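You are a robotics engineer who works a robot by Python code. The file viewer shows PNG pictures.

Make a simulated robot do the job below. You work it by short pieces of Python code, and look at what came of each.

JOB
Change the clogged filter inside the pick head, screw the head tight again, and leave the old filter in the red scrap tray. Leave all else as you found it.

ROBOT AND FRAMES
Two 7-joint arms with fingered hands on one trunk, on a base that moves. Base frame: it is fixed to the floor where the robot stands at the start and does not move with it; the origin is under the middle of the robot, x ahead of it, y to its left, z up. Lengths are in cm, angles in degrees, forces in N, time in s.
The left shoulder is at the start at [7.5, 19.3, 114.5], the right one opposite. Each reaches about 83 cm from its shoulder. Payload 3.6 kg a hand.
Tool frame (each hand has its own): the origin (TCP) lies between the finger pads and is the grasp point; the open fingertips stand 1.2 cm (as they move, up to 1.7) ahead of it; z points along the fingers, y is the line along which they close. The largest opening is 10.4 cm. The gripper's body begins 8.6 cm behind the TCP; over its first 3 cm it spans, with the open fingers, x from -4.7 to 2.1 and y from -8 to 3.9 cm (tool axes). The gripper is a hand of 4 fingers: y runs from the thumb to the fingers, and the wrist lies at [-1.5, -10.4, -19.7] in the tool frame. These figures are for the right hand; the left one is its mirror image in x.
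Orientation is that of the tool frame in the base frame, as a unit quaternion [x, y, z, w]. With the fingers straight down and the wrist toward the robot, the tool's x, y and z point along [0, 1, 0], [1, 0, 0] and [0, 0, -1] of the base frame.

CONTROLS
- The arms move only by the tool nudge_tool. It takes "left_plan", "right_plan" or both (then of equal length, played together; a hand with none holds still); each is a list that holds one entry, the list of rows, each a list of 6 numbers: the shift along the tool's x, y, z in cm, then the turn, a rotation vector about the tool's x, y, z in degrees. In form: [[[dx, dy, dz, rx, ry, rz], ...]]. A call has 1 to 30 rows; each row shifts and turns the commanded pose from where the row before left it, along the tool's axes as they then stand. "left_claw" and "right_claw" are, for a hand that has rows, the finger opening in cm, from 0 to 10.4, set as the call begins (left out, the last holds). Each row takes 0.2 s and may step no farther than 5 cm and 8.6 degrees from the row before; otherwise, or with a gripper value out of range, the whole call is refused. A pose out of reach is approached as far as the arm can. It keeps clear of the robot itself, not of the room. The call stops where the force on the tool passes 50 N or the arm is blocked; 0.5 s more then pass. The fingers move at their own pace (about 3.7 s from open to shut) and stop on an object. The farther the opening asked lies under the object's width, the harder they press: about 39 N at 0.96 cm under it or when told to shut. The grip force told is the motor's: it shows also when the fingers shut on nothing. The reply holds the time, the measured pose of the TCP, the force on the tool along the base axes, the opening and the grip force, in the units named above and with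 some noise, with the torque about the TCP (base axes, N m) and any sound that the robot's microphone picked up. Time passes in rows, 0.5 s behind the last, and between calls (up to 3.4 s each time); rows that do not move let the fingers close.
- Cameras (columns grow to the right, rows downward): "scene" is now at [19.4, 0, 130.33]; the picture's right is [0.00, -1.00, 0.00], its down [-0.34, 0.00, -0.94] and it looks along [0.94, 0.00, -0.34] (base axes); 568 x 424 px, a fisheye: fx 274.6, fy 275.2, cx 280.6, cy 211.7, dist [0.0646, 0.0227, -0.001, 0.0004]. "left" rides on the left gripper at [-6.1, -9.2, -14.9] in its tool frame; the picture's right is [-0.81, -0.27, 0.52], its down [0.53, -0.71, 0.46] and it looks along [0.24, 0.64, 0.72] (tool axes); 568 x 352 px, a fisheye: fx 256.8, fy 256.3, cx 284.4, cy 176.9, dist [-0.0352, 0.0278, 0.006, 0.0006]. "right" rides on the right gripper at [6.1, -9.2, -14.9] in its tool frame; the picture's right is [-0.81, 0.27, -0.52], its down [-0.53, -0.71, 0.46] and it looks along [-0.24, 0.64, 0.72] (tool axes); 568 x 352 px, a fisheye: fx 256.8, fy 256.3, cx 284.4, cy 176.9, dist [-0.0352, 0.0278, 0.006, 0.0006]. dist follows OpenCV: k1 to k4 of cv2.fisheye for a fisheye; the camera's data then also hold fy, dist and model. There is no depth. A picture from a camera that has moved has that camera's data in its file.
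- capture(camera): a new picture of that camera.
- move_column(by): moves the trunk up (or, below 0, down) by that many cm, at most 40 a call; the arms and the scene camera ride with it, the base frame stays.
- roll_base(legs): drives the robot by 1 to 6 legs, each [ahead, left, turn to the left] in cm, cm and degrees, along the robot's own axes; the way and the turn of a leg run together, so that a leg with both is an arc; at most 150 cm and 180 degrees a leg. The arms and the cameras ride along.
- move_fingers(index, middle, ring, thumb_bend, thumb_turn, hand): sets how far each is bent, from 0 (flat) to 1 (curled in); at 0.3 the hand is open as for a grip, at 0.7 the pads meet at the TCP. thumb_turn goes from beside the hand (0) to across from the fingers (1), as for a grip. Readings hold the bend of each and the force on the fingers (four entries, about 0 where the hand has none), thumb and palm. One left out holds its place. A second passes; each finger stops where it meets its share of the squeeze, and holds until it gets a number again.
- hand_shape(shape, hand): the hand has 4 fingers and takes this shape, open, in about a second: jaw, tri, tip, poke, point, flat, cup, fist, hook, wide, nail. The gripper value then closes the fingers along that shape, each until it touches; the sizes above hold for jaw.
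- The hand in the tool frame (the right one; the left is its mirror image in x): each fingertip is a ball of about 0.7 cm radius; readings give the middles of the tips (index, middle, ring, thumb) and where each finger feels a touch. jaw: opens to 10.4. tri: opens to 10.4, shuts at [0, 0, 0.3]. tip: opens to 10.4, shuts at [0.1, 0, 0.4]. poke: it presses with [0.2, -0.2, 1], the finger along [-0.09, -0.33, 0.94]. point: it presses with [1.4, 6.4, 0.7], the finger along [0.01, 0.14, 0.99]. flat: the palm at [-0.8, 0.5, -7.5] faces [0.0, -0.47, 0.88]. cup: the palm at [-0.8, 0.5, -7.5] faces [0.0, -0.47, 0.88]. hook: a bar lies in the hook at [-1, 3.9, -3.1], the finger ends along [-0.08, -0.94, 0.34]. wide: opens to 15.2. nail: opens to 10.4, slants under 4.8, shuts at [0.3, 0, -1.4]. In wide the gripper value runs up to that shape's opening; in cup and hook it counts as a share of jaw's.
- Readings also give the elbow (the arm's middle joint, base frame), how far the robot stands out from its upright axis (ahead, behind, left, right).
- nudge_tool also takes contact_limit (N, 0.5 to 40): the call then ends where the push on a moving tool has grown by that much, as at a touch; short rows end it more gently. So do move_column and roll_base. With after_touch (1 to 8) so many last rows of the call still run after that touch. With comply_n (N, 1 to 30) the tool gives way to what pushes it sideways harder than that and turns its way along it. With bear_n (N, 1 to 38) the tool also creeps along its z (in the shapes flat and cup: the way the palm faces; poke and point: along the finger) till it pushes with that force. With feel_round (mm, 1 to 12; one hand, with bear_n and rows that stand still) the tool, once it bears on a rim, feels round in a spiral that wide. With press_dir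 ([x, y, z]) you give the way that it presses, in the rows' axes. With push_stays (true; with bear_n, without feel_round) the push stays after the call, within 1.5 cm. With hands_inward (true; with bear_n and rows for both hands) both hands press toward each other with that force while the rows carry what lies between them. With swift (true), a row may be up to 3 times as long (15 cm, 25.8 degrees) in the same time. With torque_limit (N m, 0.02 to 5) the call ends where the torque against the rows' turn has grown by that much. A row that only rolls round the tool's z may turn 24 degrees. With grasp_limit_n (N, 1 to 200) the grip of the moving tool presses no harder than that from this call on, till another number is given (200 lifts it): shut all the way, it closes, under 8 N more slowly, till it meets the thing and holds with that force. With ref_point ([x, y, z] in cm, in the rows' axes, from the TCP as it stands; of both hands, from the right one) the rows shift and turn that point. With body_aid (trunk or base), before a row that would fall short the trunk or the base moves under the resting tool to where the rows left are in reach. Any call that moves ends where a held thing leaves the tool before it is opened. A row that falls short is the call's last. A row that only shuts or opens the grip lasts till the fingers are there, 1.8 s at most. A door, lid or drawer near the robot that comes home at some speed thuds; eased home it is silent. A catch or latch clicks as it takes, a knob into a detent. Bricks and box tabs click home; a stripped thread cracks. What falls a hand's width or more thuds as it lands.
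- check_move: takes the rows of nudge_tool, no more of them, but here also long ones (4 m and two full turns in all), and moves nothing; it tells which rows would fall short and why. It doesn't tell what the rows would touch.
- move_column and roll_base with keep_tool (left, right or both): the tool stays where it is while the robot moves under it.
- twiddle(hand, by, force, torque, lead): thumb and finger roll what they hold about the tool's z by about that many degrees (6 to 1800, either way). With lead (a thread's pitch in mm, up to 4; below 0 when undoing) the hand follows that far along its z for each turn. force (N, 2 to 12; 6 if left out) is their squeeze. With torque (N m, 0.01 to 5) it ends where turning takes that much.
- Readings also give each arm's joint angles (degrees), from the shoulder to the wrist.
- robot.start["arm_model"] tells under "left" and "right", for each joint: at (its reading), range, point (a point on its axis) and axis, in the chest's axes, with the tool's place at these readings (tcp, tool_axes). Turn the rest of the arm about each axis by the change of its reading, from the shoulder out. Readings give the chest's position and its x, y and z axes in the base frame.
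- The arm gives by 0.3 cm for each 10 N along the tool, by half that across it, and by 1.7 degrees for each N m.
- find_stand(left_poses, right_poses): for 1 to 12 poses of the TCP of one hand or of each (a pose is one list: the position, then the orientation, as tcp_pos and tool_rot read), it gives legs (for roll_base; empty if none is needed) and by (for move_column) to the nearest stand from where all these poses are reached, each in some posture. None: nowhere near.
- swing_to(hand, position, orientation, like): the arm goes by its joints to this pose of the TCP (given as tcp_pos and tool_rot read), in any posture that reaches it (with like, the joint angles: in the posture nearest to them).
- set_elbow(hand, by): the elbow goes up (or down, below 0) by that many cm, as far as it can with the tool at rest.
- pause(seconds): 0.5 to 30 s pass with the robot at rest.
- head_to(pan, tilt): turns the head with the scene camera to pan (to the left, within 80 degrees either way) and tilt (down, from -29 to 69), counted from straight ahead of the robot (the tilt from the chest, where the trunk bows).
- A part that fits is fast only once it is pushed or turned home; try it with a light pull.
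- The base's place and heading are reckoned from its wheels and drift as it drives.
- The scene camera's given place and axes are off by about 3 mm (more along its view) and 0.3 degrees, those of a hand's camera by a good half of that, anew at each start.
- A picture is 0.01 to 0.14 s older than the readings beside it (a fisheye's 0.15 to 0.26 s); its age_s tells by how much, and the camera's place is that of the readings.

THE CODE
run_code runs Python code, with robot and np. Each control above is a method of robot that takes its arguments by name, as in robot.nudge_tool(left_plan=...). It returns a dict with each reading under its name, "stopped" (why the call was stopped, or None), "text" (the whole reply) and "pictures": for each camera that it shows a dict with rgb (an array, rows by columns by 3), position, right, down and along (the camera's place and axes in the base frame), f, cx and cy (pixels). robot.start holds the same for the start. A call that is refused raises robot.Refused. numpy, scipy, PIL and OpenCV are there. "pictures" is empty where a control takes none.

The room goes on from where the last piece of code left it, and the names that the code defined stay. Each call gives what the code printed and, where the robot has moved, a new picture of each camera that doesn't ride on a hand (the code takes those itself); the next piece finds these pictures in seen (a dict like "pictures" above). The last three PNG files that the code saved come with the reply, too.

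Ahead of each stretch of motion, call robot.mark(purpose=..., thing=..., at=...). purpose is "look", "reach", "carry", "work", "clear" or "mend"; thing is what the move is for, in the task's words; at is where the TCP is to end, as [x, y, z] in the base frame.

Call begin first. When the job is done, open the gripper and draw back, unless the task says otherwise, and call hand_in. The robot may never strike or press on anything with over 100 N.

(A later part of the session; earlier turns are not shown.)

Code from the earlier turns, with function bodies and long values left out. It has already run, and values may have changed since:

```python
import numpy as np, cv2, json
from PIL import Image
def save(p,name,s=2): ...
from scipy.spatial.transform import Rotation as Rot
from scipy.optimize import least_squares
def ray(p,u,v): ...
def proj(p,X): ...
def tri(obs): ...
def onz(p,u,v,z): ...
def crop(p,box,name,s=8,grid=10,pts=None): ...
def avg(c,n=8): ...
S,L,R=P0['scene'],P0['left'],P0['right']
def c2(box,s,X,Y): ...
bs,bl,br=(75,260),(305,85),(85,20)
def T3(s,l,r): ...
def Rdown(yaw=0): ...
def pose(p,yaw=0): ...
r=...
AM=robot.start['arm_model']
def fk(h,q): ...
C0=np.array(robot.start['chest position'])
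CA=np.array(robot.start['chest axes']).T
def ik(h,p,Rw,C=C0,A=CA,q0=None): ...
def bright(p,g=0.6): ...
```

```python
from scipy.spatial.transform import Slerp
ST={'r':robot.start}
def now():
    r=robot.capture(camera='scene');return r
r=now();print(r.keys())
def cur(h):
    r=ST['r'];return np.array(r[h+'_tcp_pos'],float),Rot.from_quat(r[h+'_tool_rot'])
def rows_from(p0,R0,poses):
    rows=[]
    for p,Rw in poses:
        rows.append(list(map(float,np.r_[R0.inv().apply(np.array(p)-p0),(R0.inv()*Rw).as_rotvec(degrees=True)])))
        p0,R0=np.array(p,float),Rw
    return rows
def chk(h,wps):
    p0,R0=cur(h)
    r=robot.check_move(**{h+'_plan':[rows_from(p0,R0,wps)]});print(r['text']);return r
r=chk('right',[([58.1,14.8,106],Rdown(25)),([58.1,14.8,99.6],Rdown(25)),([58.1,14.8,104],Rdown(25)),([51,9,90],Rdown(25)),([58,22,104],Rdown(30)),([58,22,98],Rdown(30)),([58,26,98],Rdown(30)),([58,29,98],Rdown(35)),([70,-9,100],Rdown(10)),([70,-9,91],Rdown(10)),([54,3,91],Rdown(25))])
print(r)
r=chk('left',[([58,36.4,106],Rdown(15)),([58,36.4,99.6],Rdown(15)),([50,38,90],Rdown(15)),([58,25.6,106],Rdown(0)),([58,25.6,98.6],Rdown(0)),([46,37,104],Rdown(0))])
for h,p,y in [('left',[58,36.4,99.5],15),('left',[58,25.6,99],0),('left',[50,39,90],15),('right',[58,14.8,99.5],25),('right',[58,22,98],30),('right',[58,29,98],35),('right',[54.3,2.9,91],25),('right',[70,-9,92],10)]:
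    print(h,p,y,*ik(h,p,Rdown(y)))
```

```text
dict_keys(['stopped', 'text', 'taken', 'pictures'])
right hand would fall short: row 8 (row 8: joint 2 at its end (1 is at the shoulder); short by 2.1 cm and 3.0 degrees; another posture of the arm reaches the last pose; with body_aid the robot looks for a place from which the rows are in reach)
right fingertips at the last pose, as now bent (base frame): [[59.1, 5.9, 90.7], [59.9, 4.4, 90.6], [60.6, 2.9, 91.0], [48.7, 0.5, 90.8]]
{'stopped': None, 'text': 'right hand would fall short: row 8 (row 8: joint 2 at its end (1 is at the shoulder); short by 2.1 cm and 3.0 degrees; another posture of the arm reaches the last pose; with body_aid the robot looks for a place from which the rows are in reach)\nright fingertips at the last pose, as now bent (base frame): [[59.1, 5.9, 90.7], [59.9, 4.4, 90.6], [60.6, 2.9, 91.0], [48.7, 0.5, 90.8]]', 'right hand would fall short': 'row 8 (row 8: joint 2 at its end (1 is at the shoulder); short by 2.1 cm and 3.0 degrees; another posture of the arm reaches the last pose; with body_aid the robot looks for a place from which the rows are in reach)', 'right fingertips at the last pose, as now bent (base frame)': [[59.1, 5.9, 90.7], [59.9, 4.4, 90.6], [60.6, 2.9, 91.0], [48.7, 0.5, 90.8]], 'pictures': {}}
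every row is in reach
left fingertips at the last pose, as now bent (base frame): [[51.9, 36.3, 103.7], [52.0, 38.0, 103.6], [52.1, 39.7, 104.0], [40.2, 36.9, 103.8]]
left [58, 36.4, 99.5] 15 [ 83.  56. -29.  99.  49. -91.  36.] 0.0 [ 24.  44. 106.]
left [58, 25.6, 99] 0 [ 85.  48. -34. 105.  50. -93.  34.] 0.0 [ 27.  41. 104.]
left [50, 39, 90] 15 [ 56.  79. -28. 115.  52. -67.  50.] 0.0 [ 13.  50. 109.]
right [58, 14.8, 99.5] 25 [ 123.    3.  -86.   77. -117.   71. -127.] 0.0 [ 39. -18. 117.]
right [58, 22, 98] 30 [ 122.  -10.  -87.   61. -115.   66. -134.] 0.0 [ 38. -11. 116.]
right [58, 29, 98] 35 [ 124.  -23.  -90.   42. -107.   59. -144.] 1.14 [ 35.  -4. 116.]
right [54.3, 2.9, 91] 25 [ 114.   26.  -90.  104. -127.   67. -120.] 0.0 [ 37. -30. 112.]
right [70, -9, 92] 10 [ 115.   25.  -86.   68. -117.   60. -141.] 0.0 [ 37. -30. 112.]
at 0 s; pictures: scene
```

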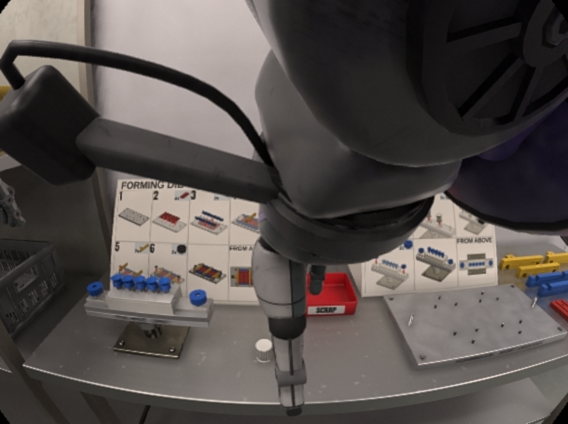

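```python
def show(r,hs=('left','right')):
    print('t',r['t'],'stopped',r['stopped'])
    for h in hs:
        Rw=Rot.from_quat(r[h+'_tool_rot']);e=(Rw*Rdown(0).inv()).as_euler('ZYX',degrees=True).round(1)
        print(h,r[h+'_tcp_pos'],'ypr',e,'F',r[h+'_wrist_force'],'T',r[h+'_wrist_torque'],'open',r[h+'_opening'],'grip',r[h+'_grasp_force'],'ff',r[h+'_finger forces'],'tips',r[h+'_fingertips'],'q',r[h+'_joint angles'],'elb',r[h+'_elbow'])
    std=set(robot.start.keys())
    for k in r:
        if k not in std: print('  ',k,':',r[k])
def done(r,hs=('left','right')):
    ST['r']=r;show(r,hs);return r
def curve(p0,R0,wps,n=None,step=2.5,rstep=5,rad=3.):
    # rounded polyline through wps [(p,R)], eased in and out
    pts=[np.array(p0,float)]+[np.array(w[0],float) for w in wps];Rs=[R0]+[w[1] for w in wps]
    D=[pts[0]];U=[0.]
    def seg(a,b,ua,ub):
        for t in np.linspace(0,1,21)[1:]: D.append(a+(b-a)*t);U.append(ua+(ub-ua)*t)
    for i in range(1,len(pts)):
        if i==len(pts)-1: seg(D[-1],pts[i],U[-1],i);break
        a=pts[i]-pts[i-1];b=pts[i+1]-pts[i];la=max(np.linalg.norm(a),1e-6);lb=max(np.linalg.norm(b),1e-6)
        ra=min(rad,la/2);rb=min(rad,lb/2)
        A=pts[i]-a/la*ra;B=pts[i]+b/lb*rb;ua=i-ra/la;ub=i+rb/lb
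        seg(D[-1],A,U[-1],ua)
        for t in np.linspace(0,1,21)[1:]:
            D.append((1-t)**2*A+2*t*(1-t)*pts[i]+t*t*B);U.append((1-t)**2*ua+2*t*(1-t)*i+t*t*ub)
    D=np.array(D);U=np.clip(np.array(U),0,len(pts)-1)
    sl=Slerp(np.arange(len(pts)),Rot.concatenate(Rs));RR=sl(U)
    ds=np.maximum(np.linalg.norm(np.diff(D,axis=0),axis=1)/step,np.degrees((RR[:-1].inv()*RR[1:]).magnitude())/rstep)+1e-9
    s=np.r_[0,np.cumsum(ds)]
    if n is None: n=int(min(30,max(3,np.ceil(s[-1]*1.4))))
    t=np.linspace(0,1,n+1)[1:];e=0.25*t+0.75*(3*t*t-2*t**3);ss=e*s[-1]
    Pn=np.stack([np.interp(ss,s,D[:,k]) for k in range(3)],1);Un=np.interp(ss,s,U)
    return [(Pn[i],sl(Un[i])) for i in range(n)]
def plan(h,wps,**k):
    p0,R0=cur(h);return rows_from(p0,R0,curve(p0,R0,wps,**k))
def go(h,wps,claw=None,n=None,step=2.5,rstep=5,rad=3.,still=0,**kw):
    rows=plan(h,wps,n=n,step=step,rstep=rstep,rad=rad)+[[0.]*6]*still
    a={h+'_plan':[rows]}
    if claw is not None:a[h+'_claw']=claw
    return done(robot.nudge_tool(**a,**kw),(h,))
robot.mark(purpose='reach',thing='the two thumb nuts of the pick head',at=[58.1,14.8,104])
done(robot.hand_shape(shape='tip',hand='right'),('right',))
done(robot.hand_shape(shape='tip',hand='left'),('left',))
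rr=plan('right',[([56,13.5,110],Rdown(18)),([58.1,14.8,104],Rdown(20))],n=15,rad=6)
ll=plan('left',[([56.5,36.5,110],Rdown(13)),([57.9,36.4,104],Rdown(15))],n=15,rad=6)
c=robot.check_move(left_plan=[ll],right_plan=[rr]);print(c['text'])
if 'every row' in c['text']:
    done(robot.nudge_tool(left_plan=[ll],right_plan=[rr],left_claw=5.5,right_claw=5.5))
    P1={c:avg(c) for c in ['scene','left','right']}
    for c in P1: save(P1[c],c+'.png')
```

```text
t 0.9 stopped None
right [35.49, -0.93, 113.81] ypr [0.1 0.1 0.1] F [0.2, 0.4, -1.4] T [-0.01, 0.04, -0.02] open 10.31 grip 0.1 ff [0.0, 0.0, 0.0, 0.1, 0.0, 0.1] tips [[0.07, 5.81, 0.3], [-0.95, -0.39, -4.11], [-2.5, -0.83, -4.92], [-0.03, -5.92, 0.19]] q [139.6, 21.8, -63.7, 129.6, -90.3, 115.2, -76.0] elb [34.93, -28.52, 125.8]
t 1.8 stopped None
left [42.01, 38.29, 117.8] ypr [0.2 0.  0. ] F [0.0, 0.1, 0.4] T [0.01, 0.0, 0.03] open 10.3 grip 0.0 ff [0.0, 0.1, 0.0, 0.0, 0.0, 0.1] tips [[-0.06, 5.81, 0.25], [0.9, -0.42, -4.19], [2.5, -0.65, -5.13], [0.01, -5.87, 0.27]] q [98.8, 71.0, -12.8, 110.2, 81.0, -114.4, 25.7] elb [18.25, 48.68, 113.31]
every row is in reach
left fingertips at the last pose, as now bent (base frame): [[63.6, 37.7, 103.7], [57.3, 37.1, 108.2], [56.5, 38.5, 109.1], [52.3, 34.8, 103.8]]
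right fingertips at the last pose, as now bent (base frame): [[63.6, 16.8, 103.8], [58.1, 13.8, 108.7], [58.3, 12.1, 109.5], [52.5, 12.7, 103.8]]
t 5.2 stopped None
left [58.12, 36.29, 104.07] ypr [14.5  0.2 -0.1] F [-0.2, -0.2, 0.1] T [0.01, -0.01, 0.03] open 5.36 grip 0.1 ff [0.0, 0.1, 0.0, 0.0, 0.0, 0.1] tips [[-0.04, 3.49, 0.41], [0.88, -0.44, -4.68], [2.44, -0.78, -5.58], [0.05, -3.52, 0.39]] q [96.3, 59.1, -39.1, 97.0, 55.6, -92.5, 37.0] elb [24.39, 45.06, 109.16]
right [58.16, 14.64, 103.78] ypr [19.7  0.1 -0.1] F [-0.8, 0.4, 0.2] T [0.04, 0.01, -0.01] open 5.3 grip 0.0 ff [0.0, 0.1, 0.1, 0.1, 0.0, 0.0] tips [[0.0, 3.4, 0.4], [-0.85, -0.41, -4.75], [-2.48, -0.69, -5.51], [0.01, -3.47, 0.28]] q [130.4, 1.0, -87.4, 74.3, -111.1, 74.2, -122.9] elb [38.2, -16.7, 119.82]
   left joints allow a turn about the tool's z of : [100.0, -120.0]
   right joints allow a turn about the tool's z of : [50.0, -30.0]
at 5 s; pictures: scene, scene.png, left.png, right.png
```

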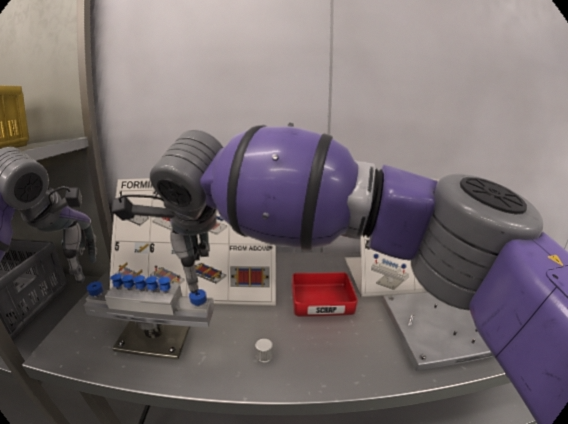

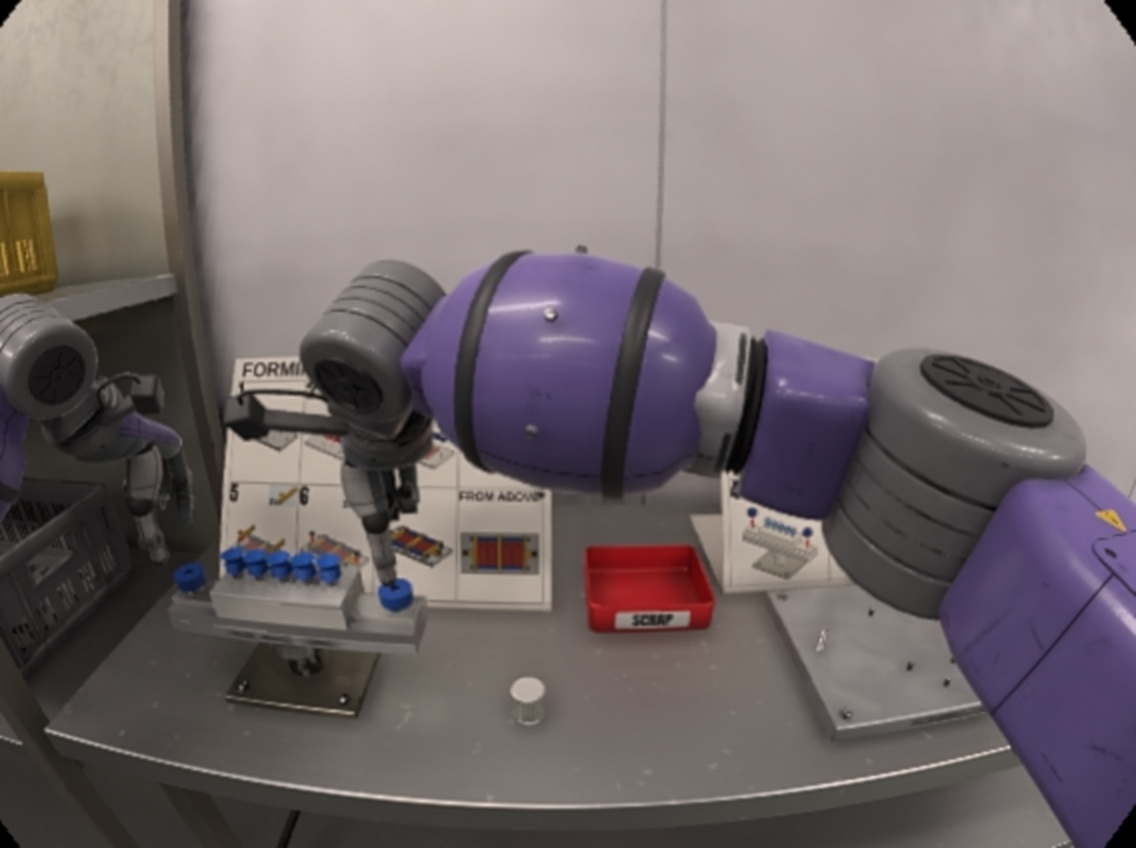

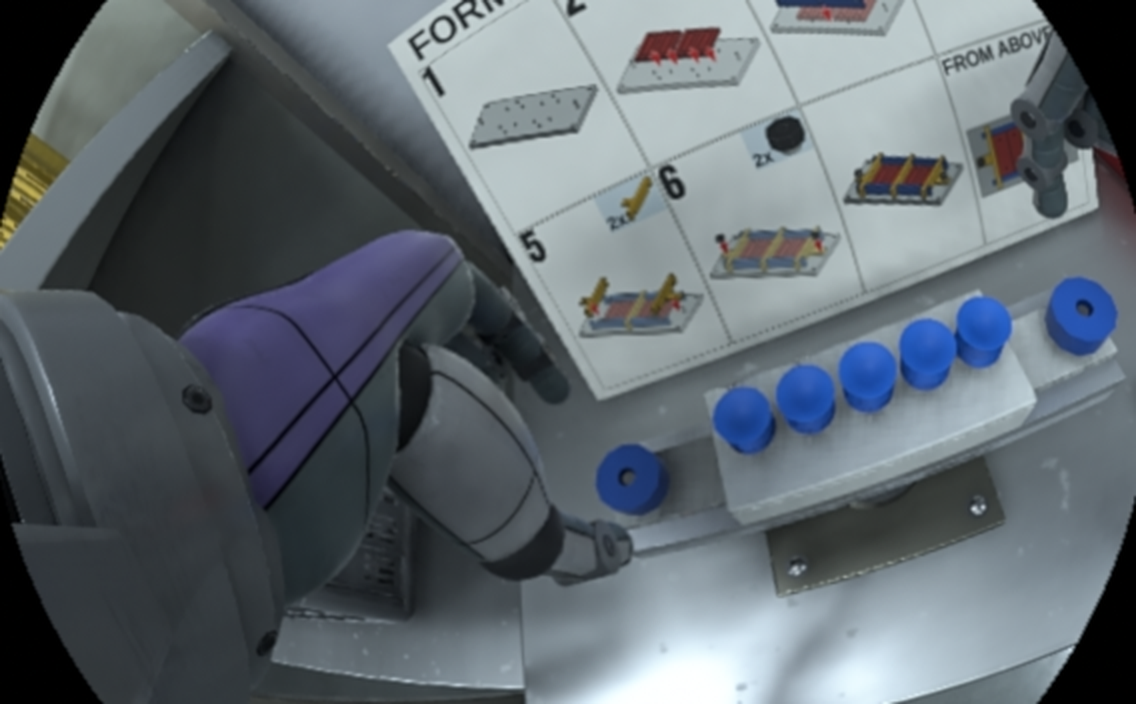

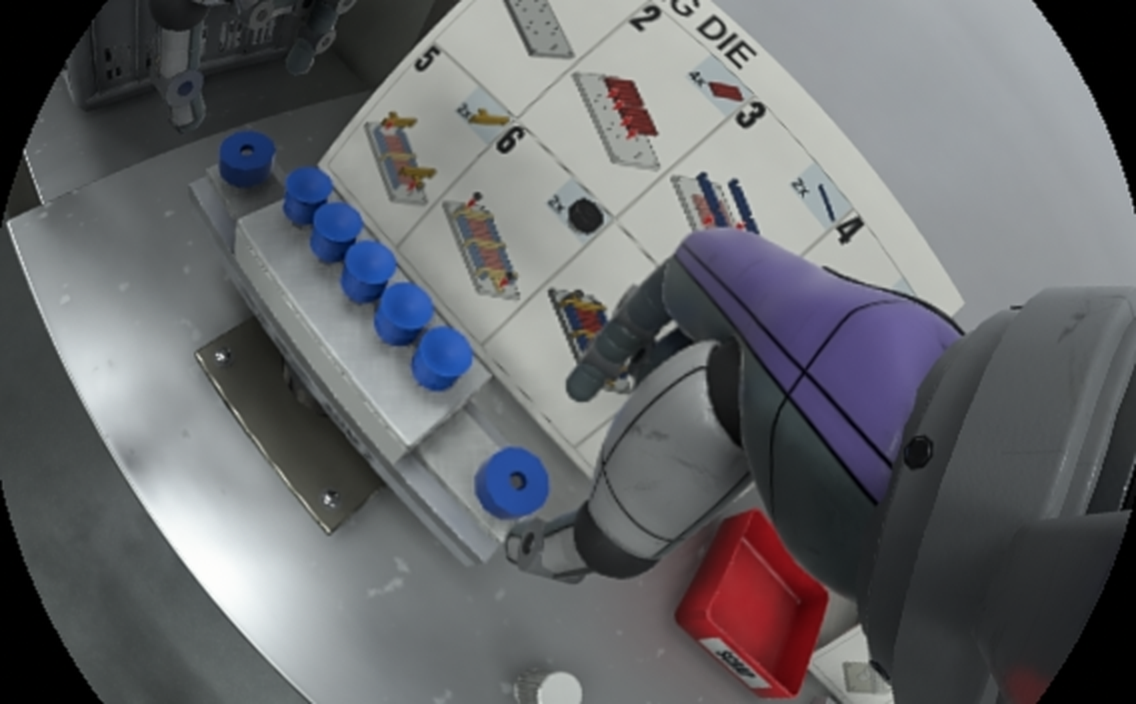

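```python
L1,R1,S1=P1['left'],P1['right'],P1['scene']
def multi(items,name,s=12,grid=10):
    ims=[]
    for it in items:
        p,box=it[0],it[1];pts=it[2] if len(it)>2 else None
        crop(p,box,'/tmp/_t.bmp',s,grid,pts);ims.append(np.array(Image.open('/tmp/_t.bmp')))
    H=max(i.shape[0] for i in ims)
    Image.fromarray(np.hstack([np.pad(i,((0,H-i.shape[0]),(0,0),(0,0))) for i in ims])).save(name)
multi([(bright(L1,.7),(290,215,340,265)),(bright(R1,.7),(100,55,150,105))],'a.png')
multi([(bright(L1,.7),(515,135,565,185)),(bright(R1,.7),(230,215,280,265))],'b.png')
crop(R1,(85,55,300,295),'c.png',5)
```

```text
at 5 s; pictures: a.png, b.png, c.png
```

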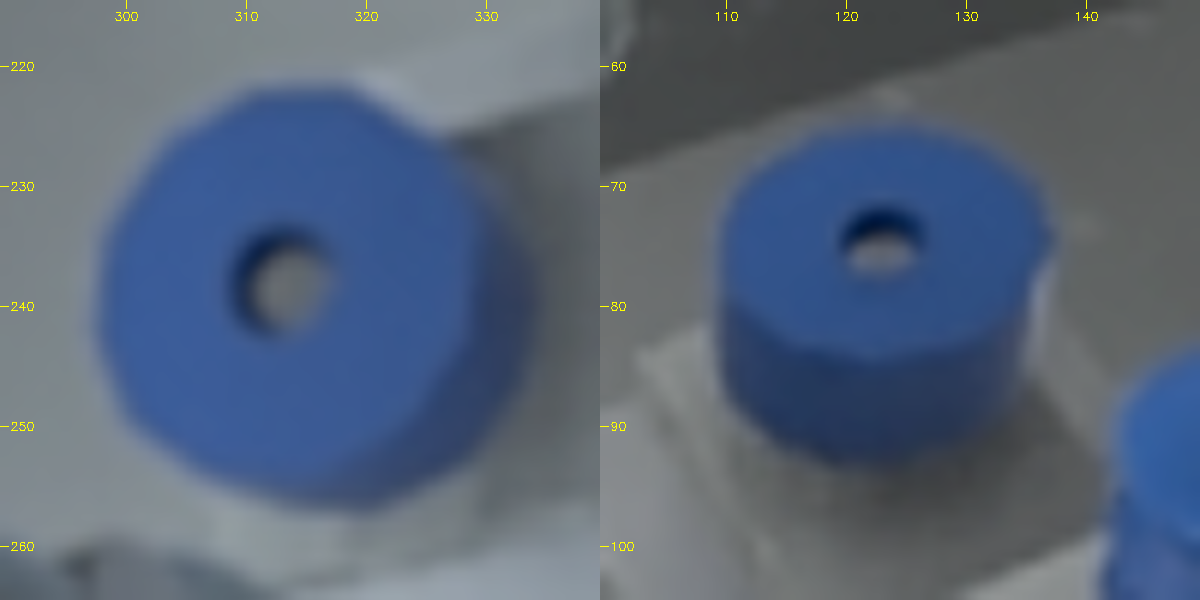

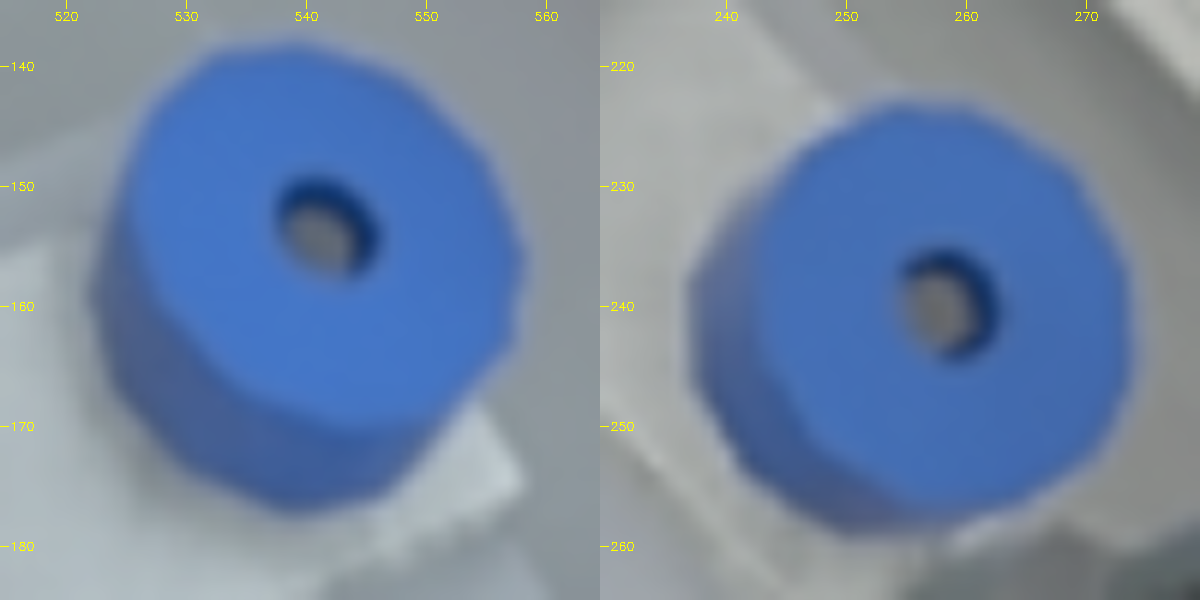

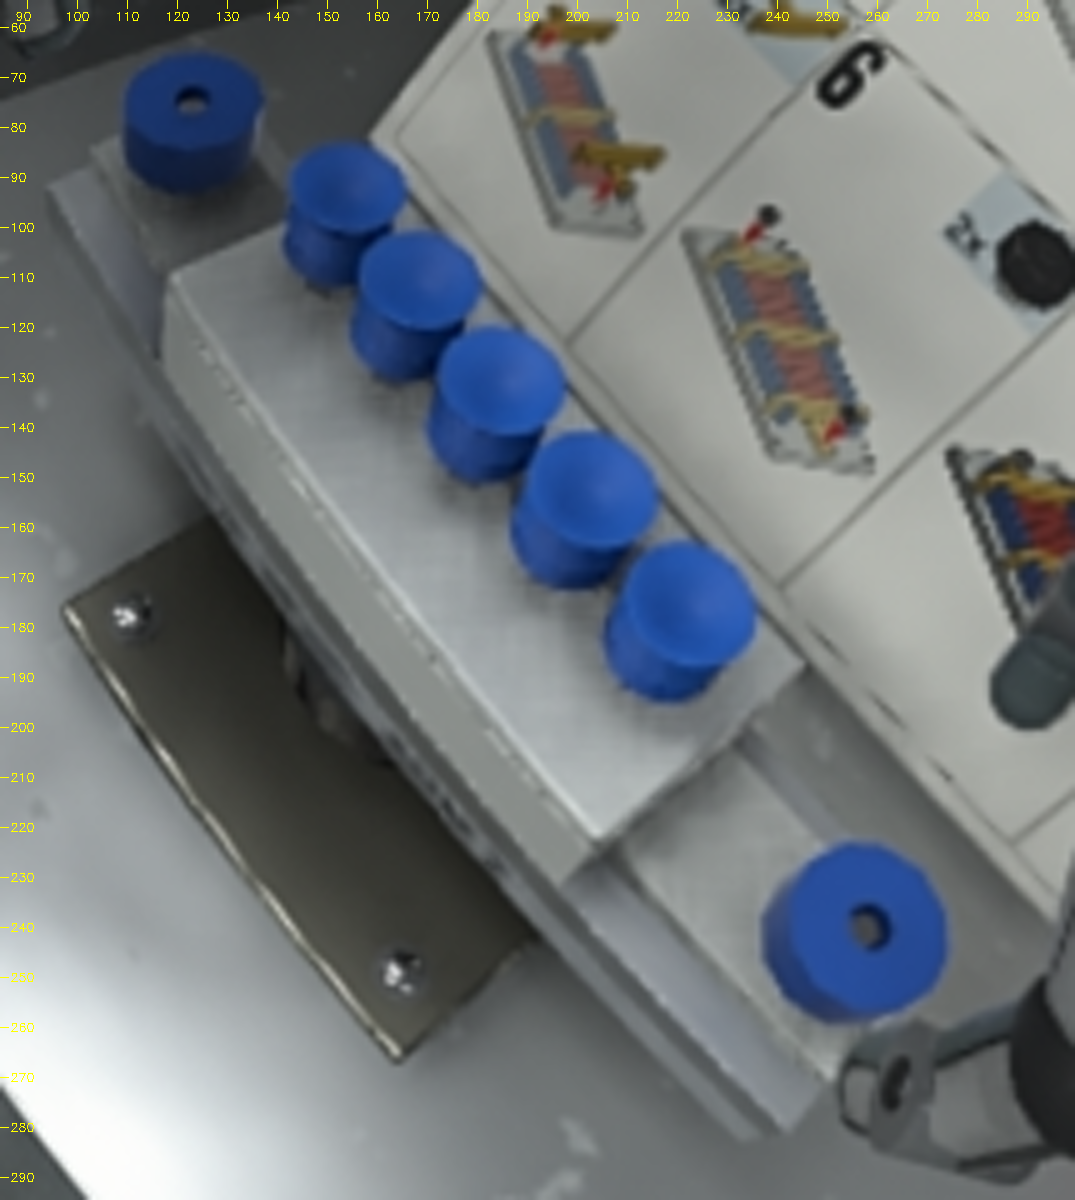

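```python
crop(L1,(285,125,568,310),'a.png',5)
print(tri([(L1,*c2((290,215),12,282,283)),(R1,*c2((100,55),12,283,241))]))
print(tri([(L1,*c2((515,135),12,328,227)),(R1,*c2((230,215),12,350,305))]))
for p in [L1,R1,S1]: print(p['position'])
```

```text
(array([58.57, 36.55, 99.04]), [0.03, 0.03])
(array([58.68, 14.36, 98.93]), [0.02, 0.02])
[ 50.74  28.11 119.08]
[ 47.37  17.3  118.72]
[ 19.44   0.   130.24]
at 5 s; pictures: a.png
```

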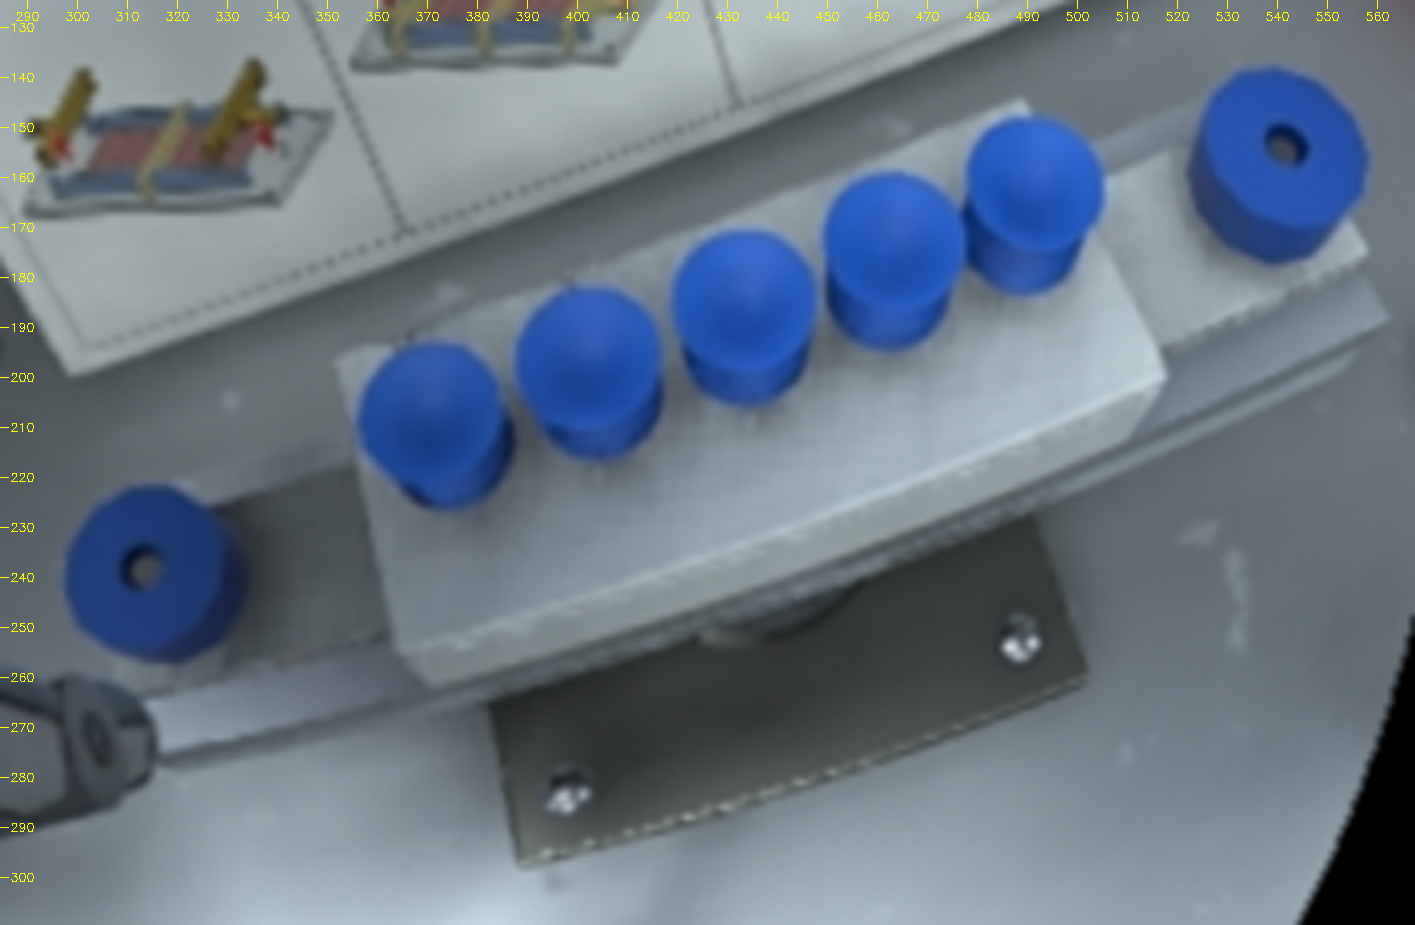

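```python
VIEW={'S':('scene',S),'L0':('left',L),'R0':('right',R),'L1':('left',L1),'R1':('right',R1)}
OBS=[]
def add(name,**k):
    for v,uv in k.items(): OBS.append((name,v,uv))
f0=lambda X,Y:c2(bs,7,X,Y);fl=lambda X,Y:c2(bl,7,X,Y);fr=lambda X,Y:c2(br,7,X,Y)
gl=lambda X,Y:c2((285,125),5,X,Y);gr=lambda X,Y:c2((85,55),5,X,Y)
add('nutL',S=f0(138,183),L0=fl(137,612),R0=fr(190,99),L1=c2((290,215),12,282,283),R1=c2((100,55),12,283,241))
add('nutR',S=f0(859,243),L0=fl(881,123),R0=fr(815,487),L1=c2((515,135),12,328,227),R1=c2((230,215),12,350,305))
add('cup1',S=f0(293,120),L0=fl(316,412),R0=fr(357,106),L1=gl(431,415),R1=gr(347,187))
add('cup3',S=f0(452,132),L0=fl(498,290),R0=fr(500,192),L1=gl(744,299),R1=gr(502,380))
add('cup5',S=f0(627,143),L0=fl(675,173),R0=fr(655,285),L1=gl(1035,183),R1=gr(691,605))
add('btFL',S=f0(215,252),L0=fl(345,598),R0=fr(227,207),L1=gl(400,657),R1=gr(170,276))
add('btFR',S=f0(670,298),L0=fl(818,285),R0=fr(613,451),L1=gl(1166,376),R1=gr(596,841))
add('btBR',L1=gl(1021,98),R1=gr(807,663))
add('btBL',L1=gl(335,357),L0=fl(243,443))
add('bbFR',S=f0(692,381),L0=fl(833,357),R0=fr(597,541),R1=gr(563,884))
add('plFL',S=f0(270,620),L0=fl(503,878),R0=fr(120,562),L1=gl(518,866),R1=gr(62,607))
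add('plFR',S=f0(727,678),L0=fl(926,599),R0=fr(480,806),L1=gl(1088,681),R1=gr(397,1059))
add('boL',S=f0(325,581),L0=fl(520,804),R0=fr(188,542),L1=gl(568,790),R1=gr(131,614))
add('boR',S=f0(680,627),L0=fl(853,582),R0=fr(470,737),L1=gl(1019,638),R1=gr(403,970))
add('posBR',L0=(448,80),R0=(261,132),L1=(549.3,103),S=(275.6,304.5))
add('posTL',L0=(221.5,67),S=(118,179.5),L1=(193.5,22.5))
add('posBL',L0=(303,176),L1=gl(70,376))
add('posTR',R0=(339.5,30),R1=(481.5,151.5))
add('knob',L0=(344.8,80),R0=fr(882,103),L1=(392.3,66.7),R1=gr(1037,265),S=(181.3,248.8))
CAL={c:np.zeros(6) for c in ['scene','left','right']}
def fix(p,c,cal=None):
    e=(cal or CAL)[c];A=np.stack([p['right'],p['down'],p['along']],1)
    A2=A@Rot.from_rotvec(e[3:],degrees=True).as_matrix();q=dict(p)
    q['position']=p['position']+A@e[:3];q['right'],q['down'],q['along']=A2.T;return q
def bundle(extra=None):
    global CAL,PT
    names=sorted({o[0] for o in OBS})
    X0=np.array([tri([(VIEW[v][1],*uv) for n,v,uv in OBS if n==nm])[0] for nm in names])
    cs=['scene','left','right']
    sig=np.r_[[.3,.3,.5,.3,.3,.3],[.17,.17,.3,.17,.17,.17]*2]
    def f(x):
        cal={c:x[6*i:6*i+6] for i,c in enumerate(cs)};X=dict(zip(names,x[18:].reshape(-1,3)))
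        V={v:fix(p,c,cal) for v,(c,p) in VIEW.items()}
        res=[(proj(V[v],X[n])[0]-uv)/0.4 for n,v,uv in OBS]
        return np.r_[np.concatenate(res),x[:18]/sig,extra(X) if extra else []]
    s=least_squares(f,np.r_[np.zeros(18),X0.ravel()],loss='soft_l1',f_scale=2)
    CAL={c:s.x[6*i:6*i+6] for i,c in enumerate(cs)};PT=dict(zip(names,s.x[18:].reshape(-1,3)))
    sd=np.sqrt(np.diag(np.linalg.inv(s.jac.T@s.jac)))[18:].reshape(-1,3)
    print('rms px',np.sqrt(np.mean(s.fun[:2*len(OBS)]**2))*.4)
    for c in cs:print(c,CAL[c].round(2))
    for n,d in zip(names,sd):print(n,PT[n].round(2),d.round(2))
bundle()
```

```text
rms px 0.2774935835952479
scene [ 0.26  0.51  0.38 -0.26  0.38 -0.43]
left [ 0.07 -0.23  0.02 -0.14  0.07  0.06]
right [ 0.04 -0.25  0.09 -0.42  0.28 -0.12]
bbFR [56.06 18.58 96.26] [0.15 0.13 0.21]
boL [54.22 30.9  88.91] [0.13 0.12 0.21]
boR [54.26 19.86 88.91] [0.14 0.13 0.21]
btBL [61.71 32.22 98.83] [0.19 0.12 0.31]
btBR [61.53 18.63 99.2 ] [0.16 0.13 0.21]
btFL [55.97 32.08 99.17] [0.13 0.12 0.19]
btFR [55.98 18.65 99.16] [0.14 0.12 0.19]
cup1 [ 58.69  30.37 101.85] [0.13 0.12 0.19]
cup3 [ 58.74  25.38 101.84] [0.14 0.12 0.19]
cup5 [ 58.74  20.37 101.84] [0.14 0.12 0.19]
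knob [75.87 23.02 99.13] [0.22 0.13 0.22]
nutL [58.73 36.41 99.11] [0.13 0.12 0.2 ]
nutR [58.73 14.37 99.2 ] [0.15 0.13 0.19]
plFL [52.85 32.37 88.32] [0.13 0.12 0.21]
plFR [52.81 18.41 88.49] [0.14 0.13 0.21]
posBL [69.97 42.83 87.63] [0.27 0.19 0.41]
posBR [69.56  0.38 88.39] [0.2  0.18 0.24]
posTL [ 84.46  42.48 114.28] [0.32 0.18 0.2 ]
posTR [ 84.74   0.4  114.23] [0.37 0.2  0.22]
at 5 s; pictures: none, as the robot has not moved
```

```python
def circ(c,r,z,n=24): 
    a=np.linspace(0,2*np.pi,n,endpoint=False);return np.stack([c[0]+r*np.cos(a),c[1]+r*np.sin(a),np.full(n,z)],1)
Lc,Rc,Sc=fix(L1,'left'),fix(R1,'right'),fix(S1,'scene')
NL,NR=PT['nutL'].copy(),PT['nutR'].copy()
def cyl(c,r,h): return np.vstack([circ(c,r,c[2]),circ(c,r,c[2]-h)])
multi([(bright(Lc,.7),(290,215,340,265),proj(Lc,cyl(NL,1.5,1.6))),(bright(Rc,.7),(100,55,150,105),proj(Rc,cyl(NL,1.5,1.6)))],'a.png')
multi([(bright(Lc,.7),(515,135,565,185),proj(Lc,cyl(NR,1.5,1.6))),(bright(Rc,.7),(230,215,280,265),proj(Rc,cyl(NR,1.5,1.6)))],'b.png')
print('flange top FR',tri([(Lc,*gl(1368,250)),(Rc,*gr(835,1082))]))
print('flange top FL',tri([(fix(R,'right'),*fr(97,168)),(Rc,*gr(92,150)),(fix(L,'left'),*fl(135,745))]))
print('beam top FR',tri([(Lc,*gl(1389,318)),(Rc,*gr(786,1131))]))
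print('filter top',tri([(fix(S,'scene'),263.5,344.5),(fix(L,'left'),489,112.5),(fix(R,'right'),232,167),(Rc,279.5,346)]))
multi([(Sc,(240,325,290,375)),(fix(R,'right'),(205,145,255,195))],'c.png')
```

```text
flange top FR (array([57.13, 12.47, 96.87]), [0.01, 0.01])
flange top FL (array([57.19, 38.36, 96.67]), [0.05, 0.04, 0.07])
beam top FR (array([55.96, 12.4 , 96.25]), [0.02, 0.02])
filter top (array([54.8 ,  2.29, 91.04]), [0.04, 0.09, 0.04, 0.09])
at 5 s; pictures: a.png, b.png, c.png
```

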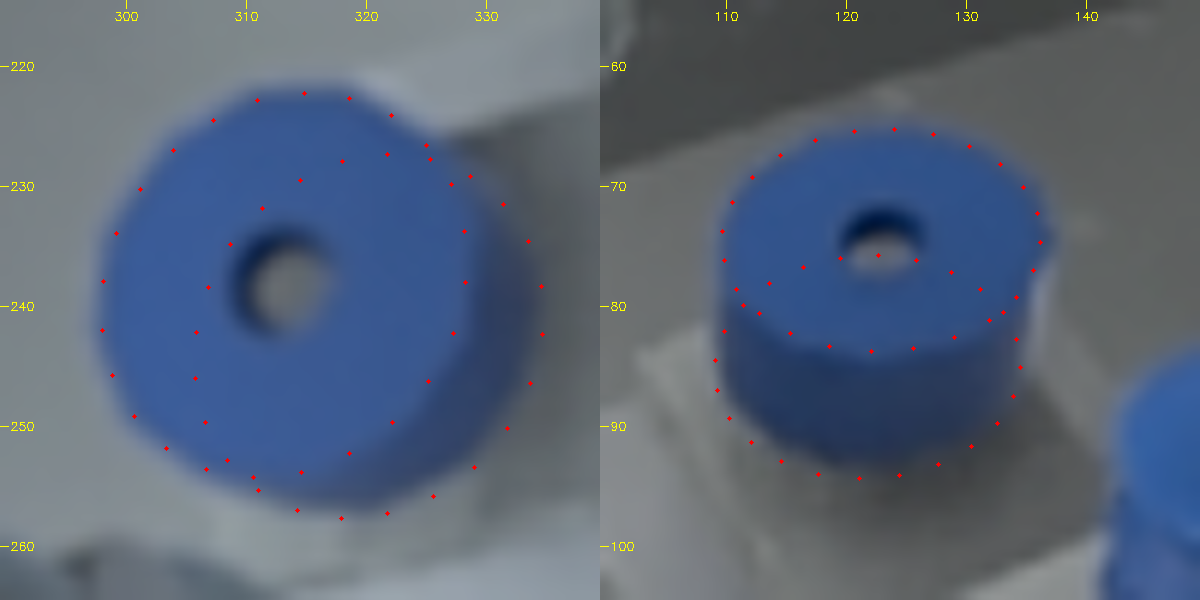

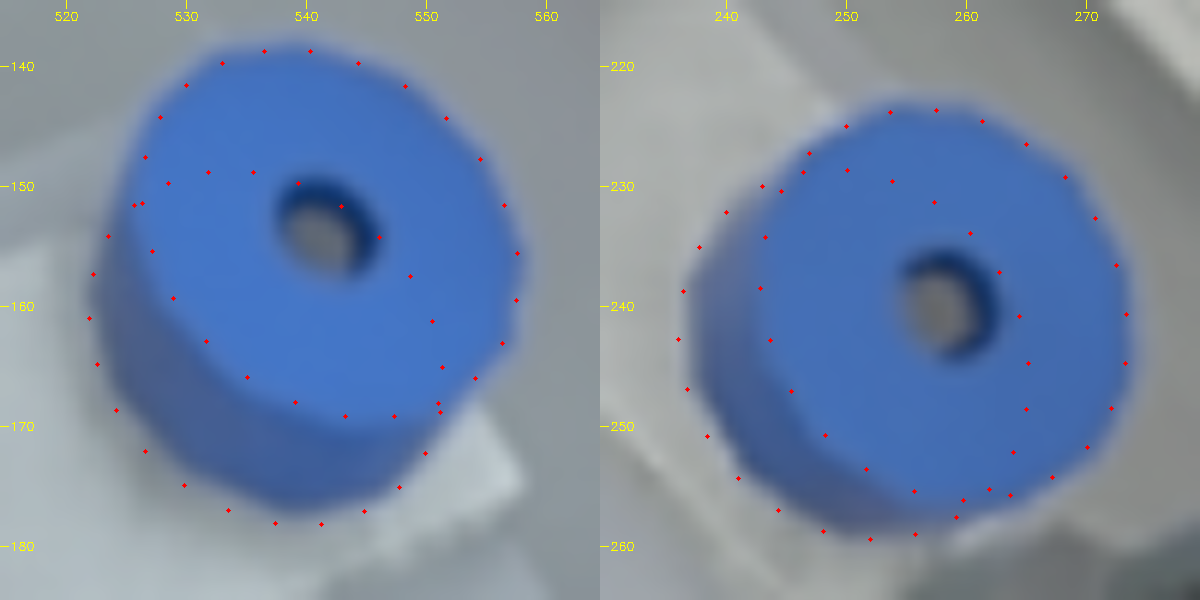

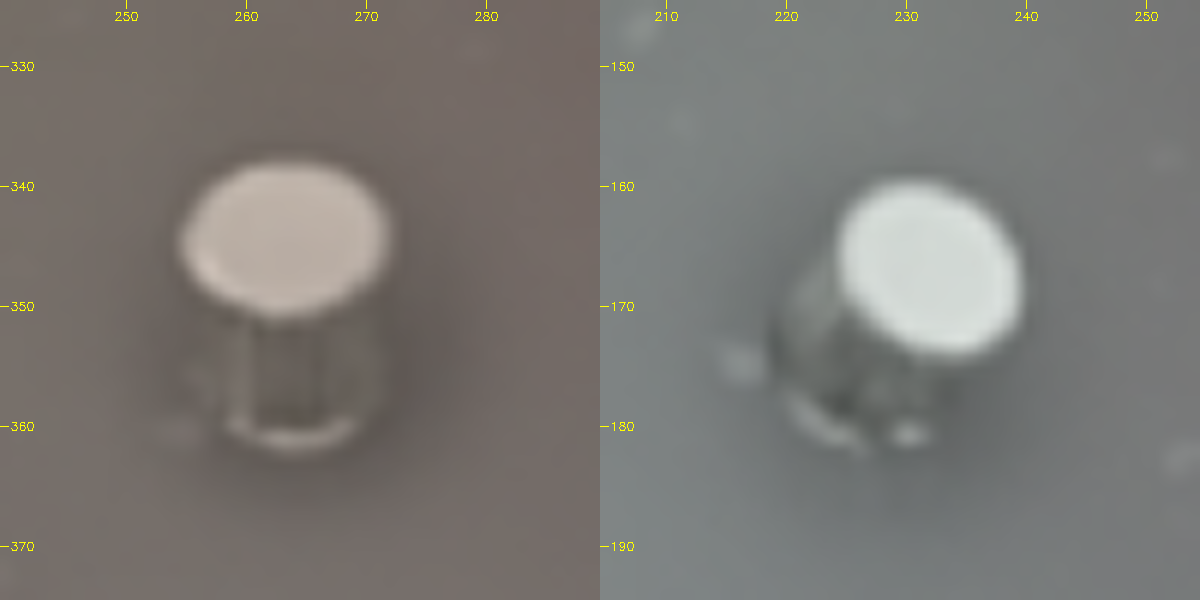

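```python
NL=np.array([58.73,36.40,98.85]);NR=np.array([58.73,14.38,98.85])
robot.mark(purpose='reach',thing='the two thumb nuts of the pick head',at=list(NR))
rr=plan('right',[(NR+[0,0,2],Rdown(20)),(NR,Rdown(20))],n=6)
ll=plan('left',[(NL+[0,0,2],Rdown(15)),(NL,Rdown(15))],n=6)
done(robot.nudge_tool(left_plan=[ll],right_plan=[rr],left_claw=4.4,right_claw=4.4))
def snap(cs=('left','right'),n=6): return {c:fix(avg(c,n),c) for c in cs}
P2=snap()
multi([(bright(P2['left'],.8),(235,170,335,290)),(bright(P2['right'],.8),(235,170,335,290))],'a.png',6)
multi([(bright(P2['left'],.8),(480,100,568,220)),(bright(P2['right'],.8),(60,0,170,120))],'b.png',6)
```

```text
t 6.9 stopped None
left [58.63, 36.43, 98.79] ypr [15.1  0.   0.3] F [-1.2, -0.1, -1.0] T [-0.03, -0.03, -0.01] open 4.47 grip 0.0 ff [0.0, 0.0, 0.0, 0.1, 0.1, 0.0] tips [[-0.01, 2.9, 0.3], [0.88, -0.44, -4.68], [2.44, -0.78, -5.58], [0.05, -2.95, 0.26]] q [89.9, 60.3, -41.5, 97.8, 52.8, -85.2, 39.6] elb [23.23, 45.52, 107.9]
right [58.8, 14.46, 99.17] ypr [20.1  0.1 -0.1] F [-0.3, 0.0, 0.3] T [0.01, 0.02, 0.01] open 4.1 grip 0.1 ff [0.0, 0.1, 0.0, 0.0, 0.0, 0.0] tips [[0.02, 2.84, 0.41], [-0.85, -0.41, -4.75], [-2.48, -0.69, -5.51], [-0.01, -3.05, 0.26]] q [126.1, 1.8, -90.4, 75.2, -114.9, 70.1, -121.6] elb [38.51, -17.56, 117.8]
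   left joints allow a turn about the tool's z of : [110.0, -130.0]
   right joints allow a turn about the tool's z of : [50.0, -30.0]
at 7 s; pictures: scene, a.png, b.png
```

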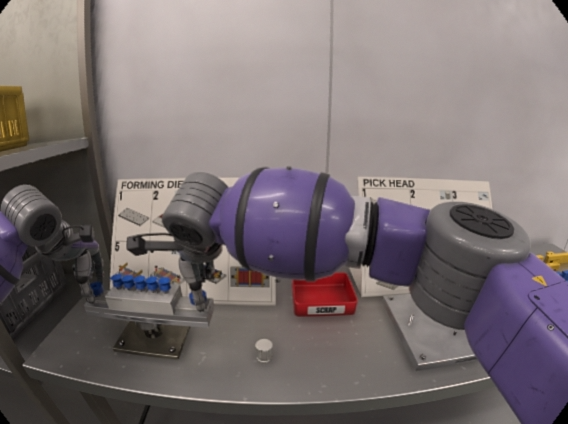

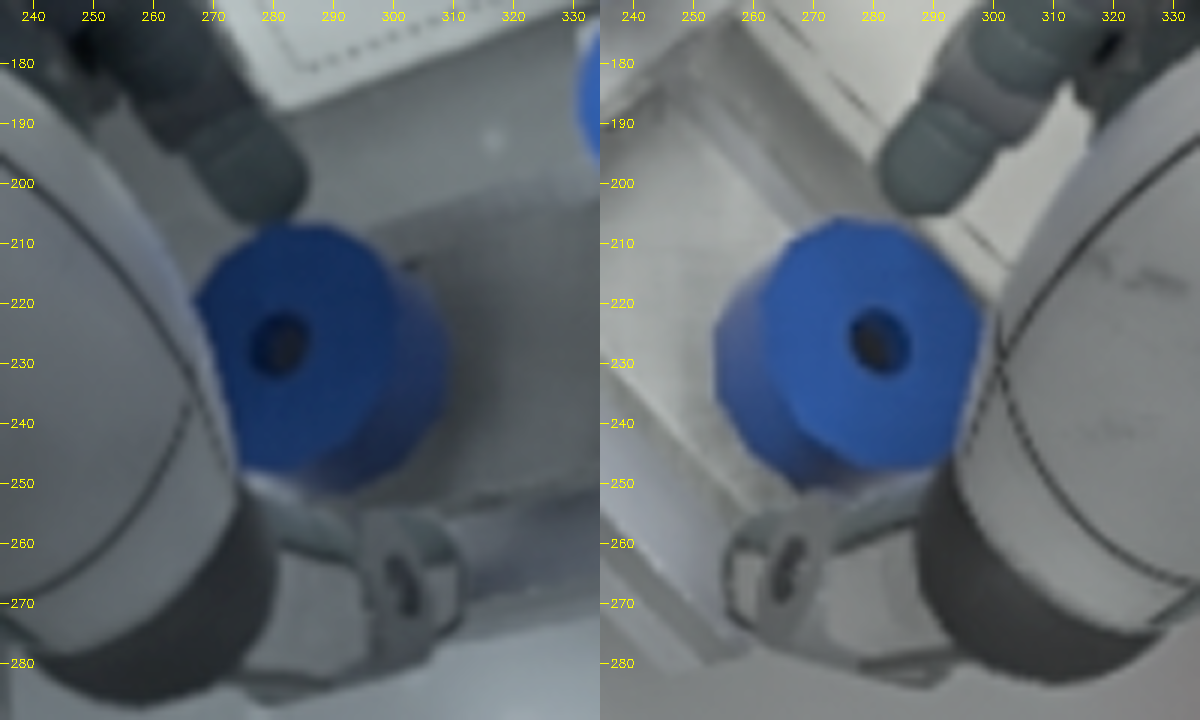

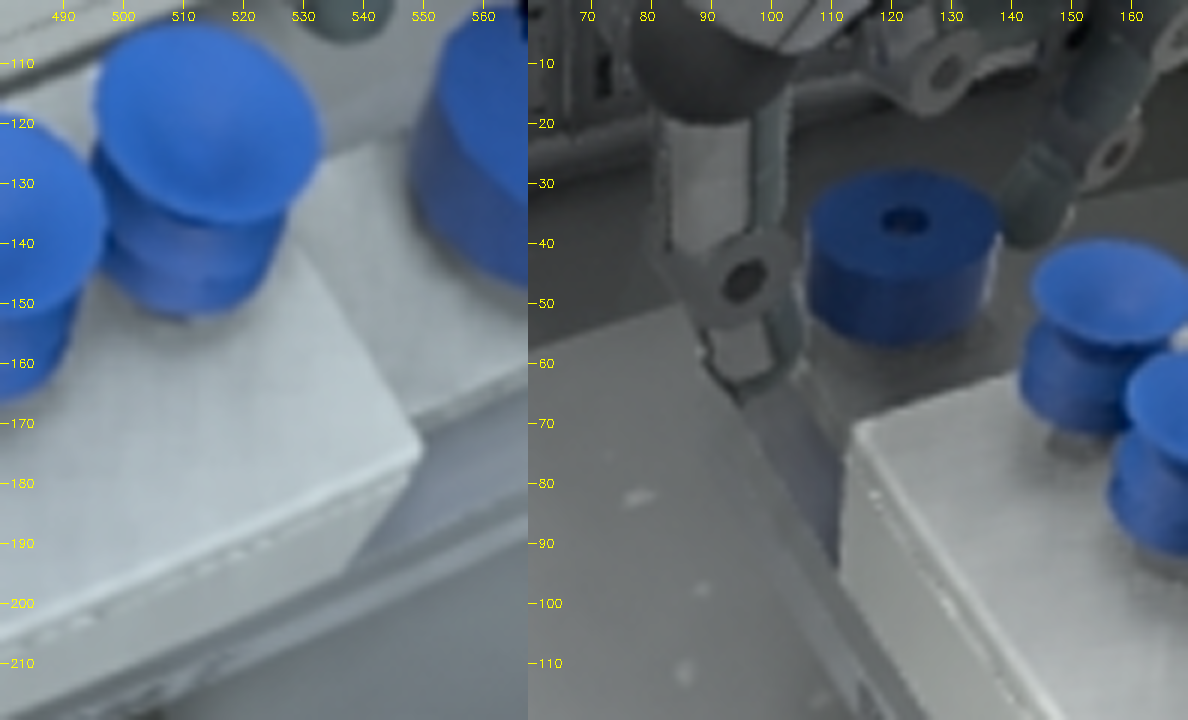

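```python
RAW2={c:avg(c) for c in ['left','right','scene']}
VIEW['L2']=('left',RAW2['left']);VIEW['R2']=('right',RAW2['right'])
add('nutL',L2=c2((235,170),6,280,346),R2=c2((60,0),6,905-528,220))
add('nutR',R2=c2((235,170),6,280,342))
add('btFL',R2=c2((60,0),6,852-528,424))
add('btFR',L2=c2((480,100),6,422,450))
add('cup5',L2=c2((480,100),6,208,123))
bundle()
print(RAW2['left']['position'],RAW2['right']['position'])
crop(RAW2['scene'],(350,165,510,225),'a.png',7)
```

```text
rms px 0.4069527741733976
scene [ 0.2   0.48  0.49 -0.3   0.32 -0.32]
left [-0.   -0.31  0.05 -0.23  0.03  0.15]
right [ 0.01 -0.29  0.17 -0.3   0.19 -0.07]
bbFR [56.08 18.69 96.34] [0.15 0.12 0.21]
boL [54.24 30.99 89.01] [0.13 0.12 0.21]
boR [54.28 19.98 89.01] [0.14 0.12 0.21]
btBL [61.8  32.31 98.82] [0.19 0.12 0.3 ]
btBR [61.55 18.73 99.26] [0.16 0.13 0.21]
btFL [55.96 32.14 99.36] [0.13 0.11 0.19]
btFR [55.96 18.75 99.24] [0.14 0.12 0.18]
cup1 [ 58.73  30.44 101.89] [0.14 0.12 0.19]
cup3 [ 58.77  25.46 101.9 ] [0.14 0.12 0.19]
cup5 [ 58.73  20.46 101.88] [0.15 0.12 0.18]
knob [75.8  23.12 99.22] [0.21 0.13 0.21]
nutL [58.69 36.5  99.32] [0.13 0.12 0.19]
nutR [58.76 14.49 99.28] [0.15 0.13 0.19]
plFL [52.88 32.46 88.41] [0.13 0.12 0.21]
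plFR [52.84 18.53 88.59] [0.14 0.12 0.21]
posBL [70.03 42.94 87.64] [0.27 0.19 0.41]
posBR [69.54  0.55 88.47] [0.21 0.17 0.23]
posTL [ 84.47  42.51 114.32] [0.33 0.18 0.2 ]
posTR [ 84.85   0.5  114.15] [0.36 0.19 0.21]
[ 51.38  28.04 113.57] [ 48.03  16.99 114.02]
at 7 s; pictures: a.png
```

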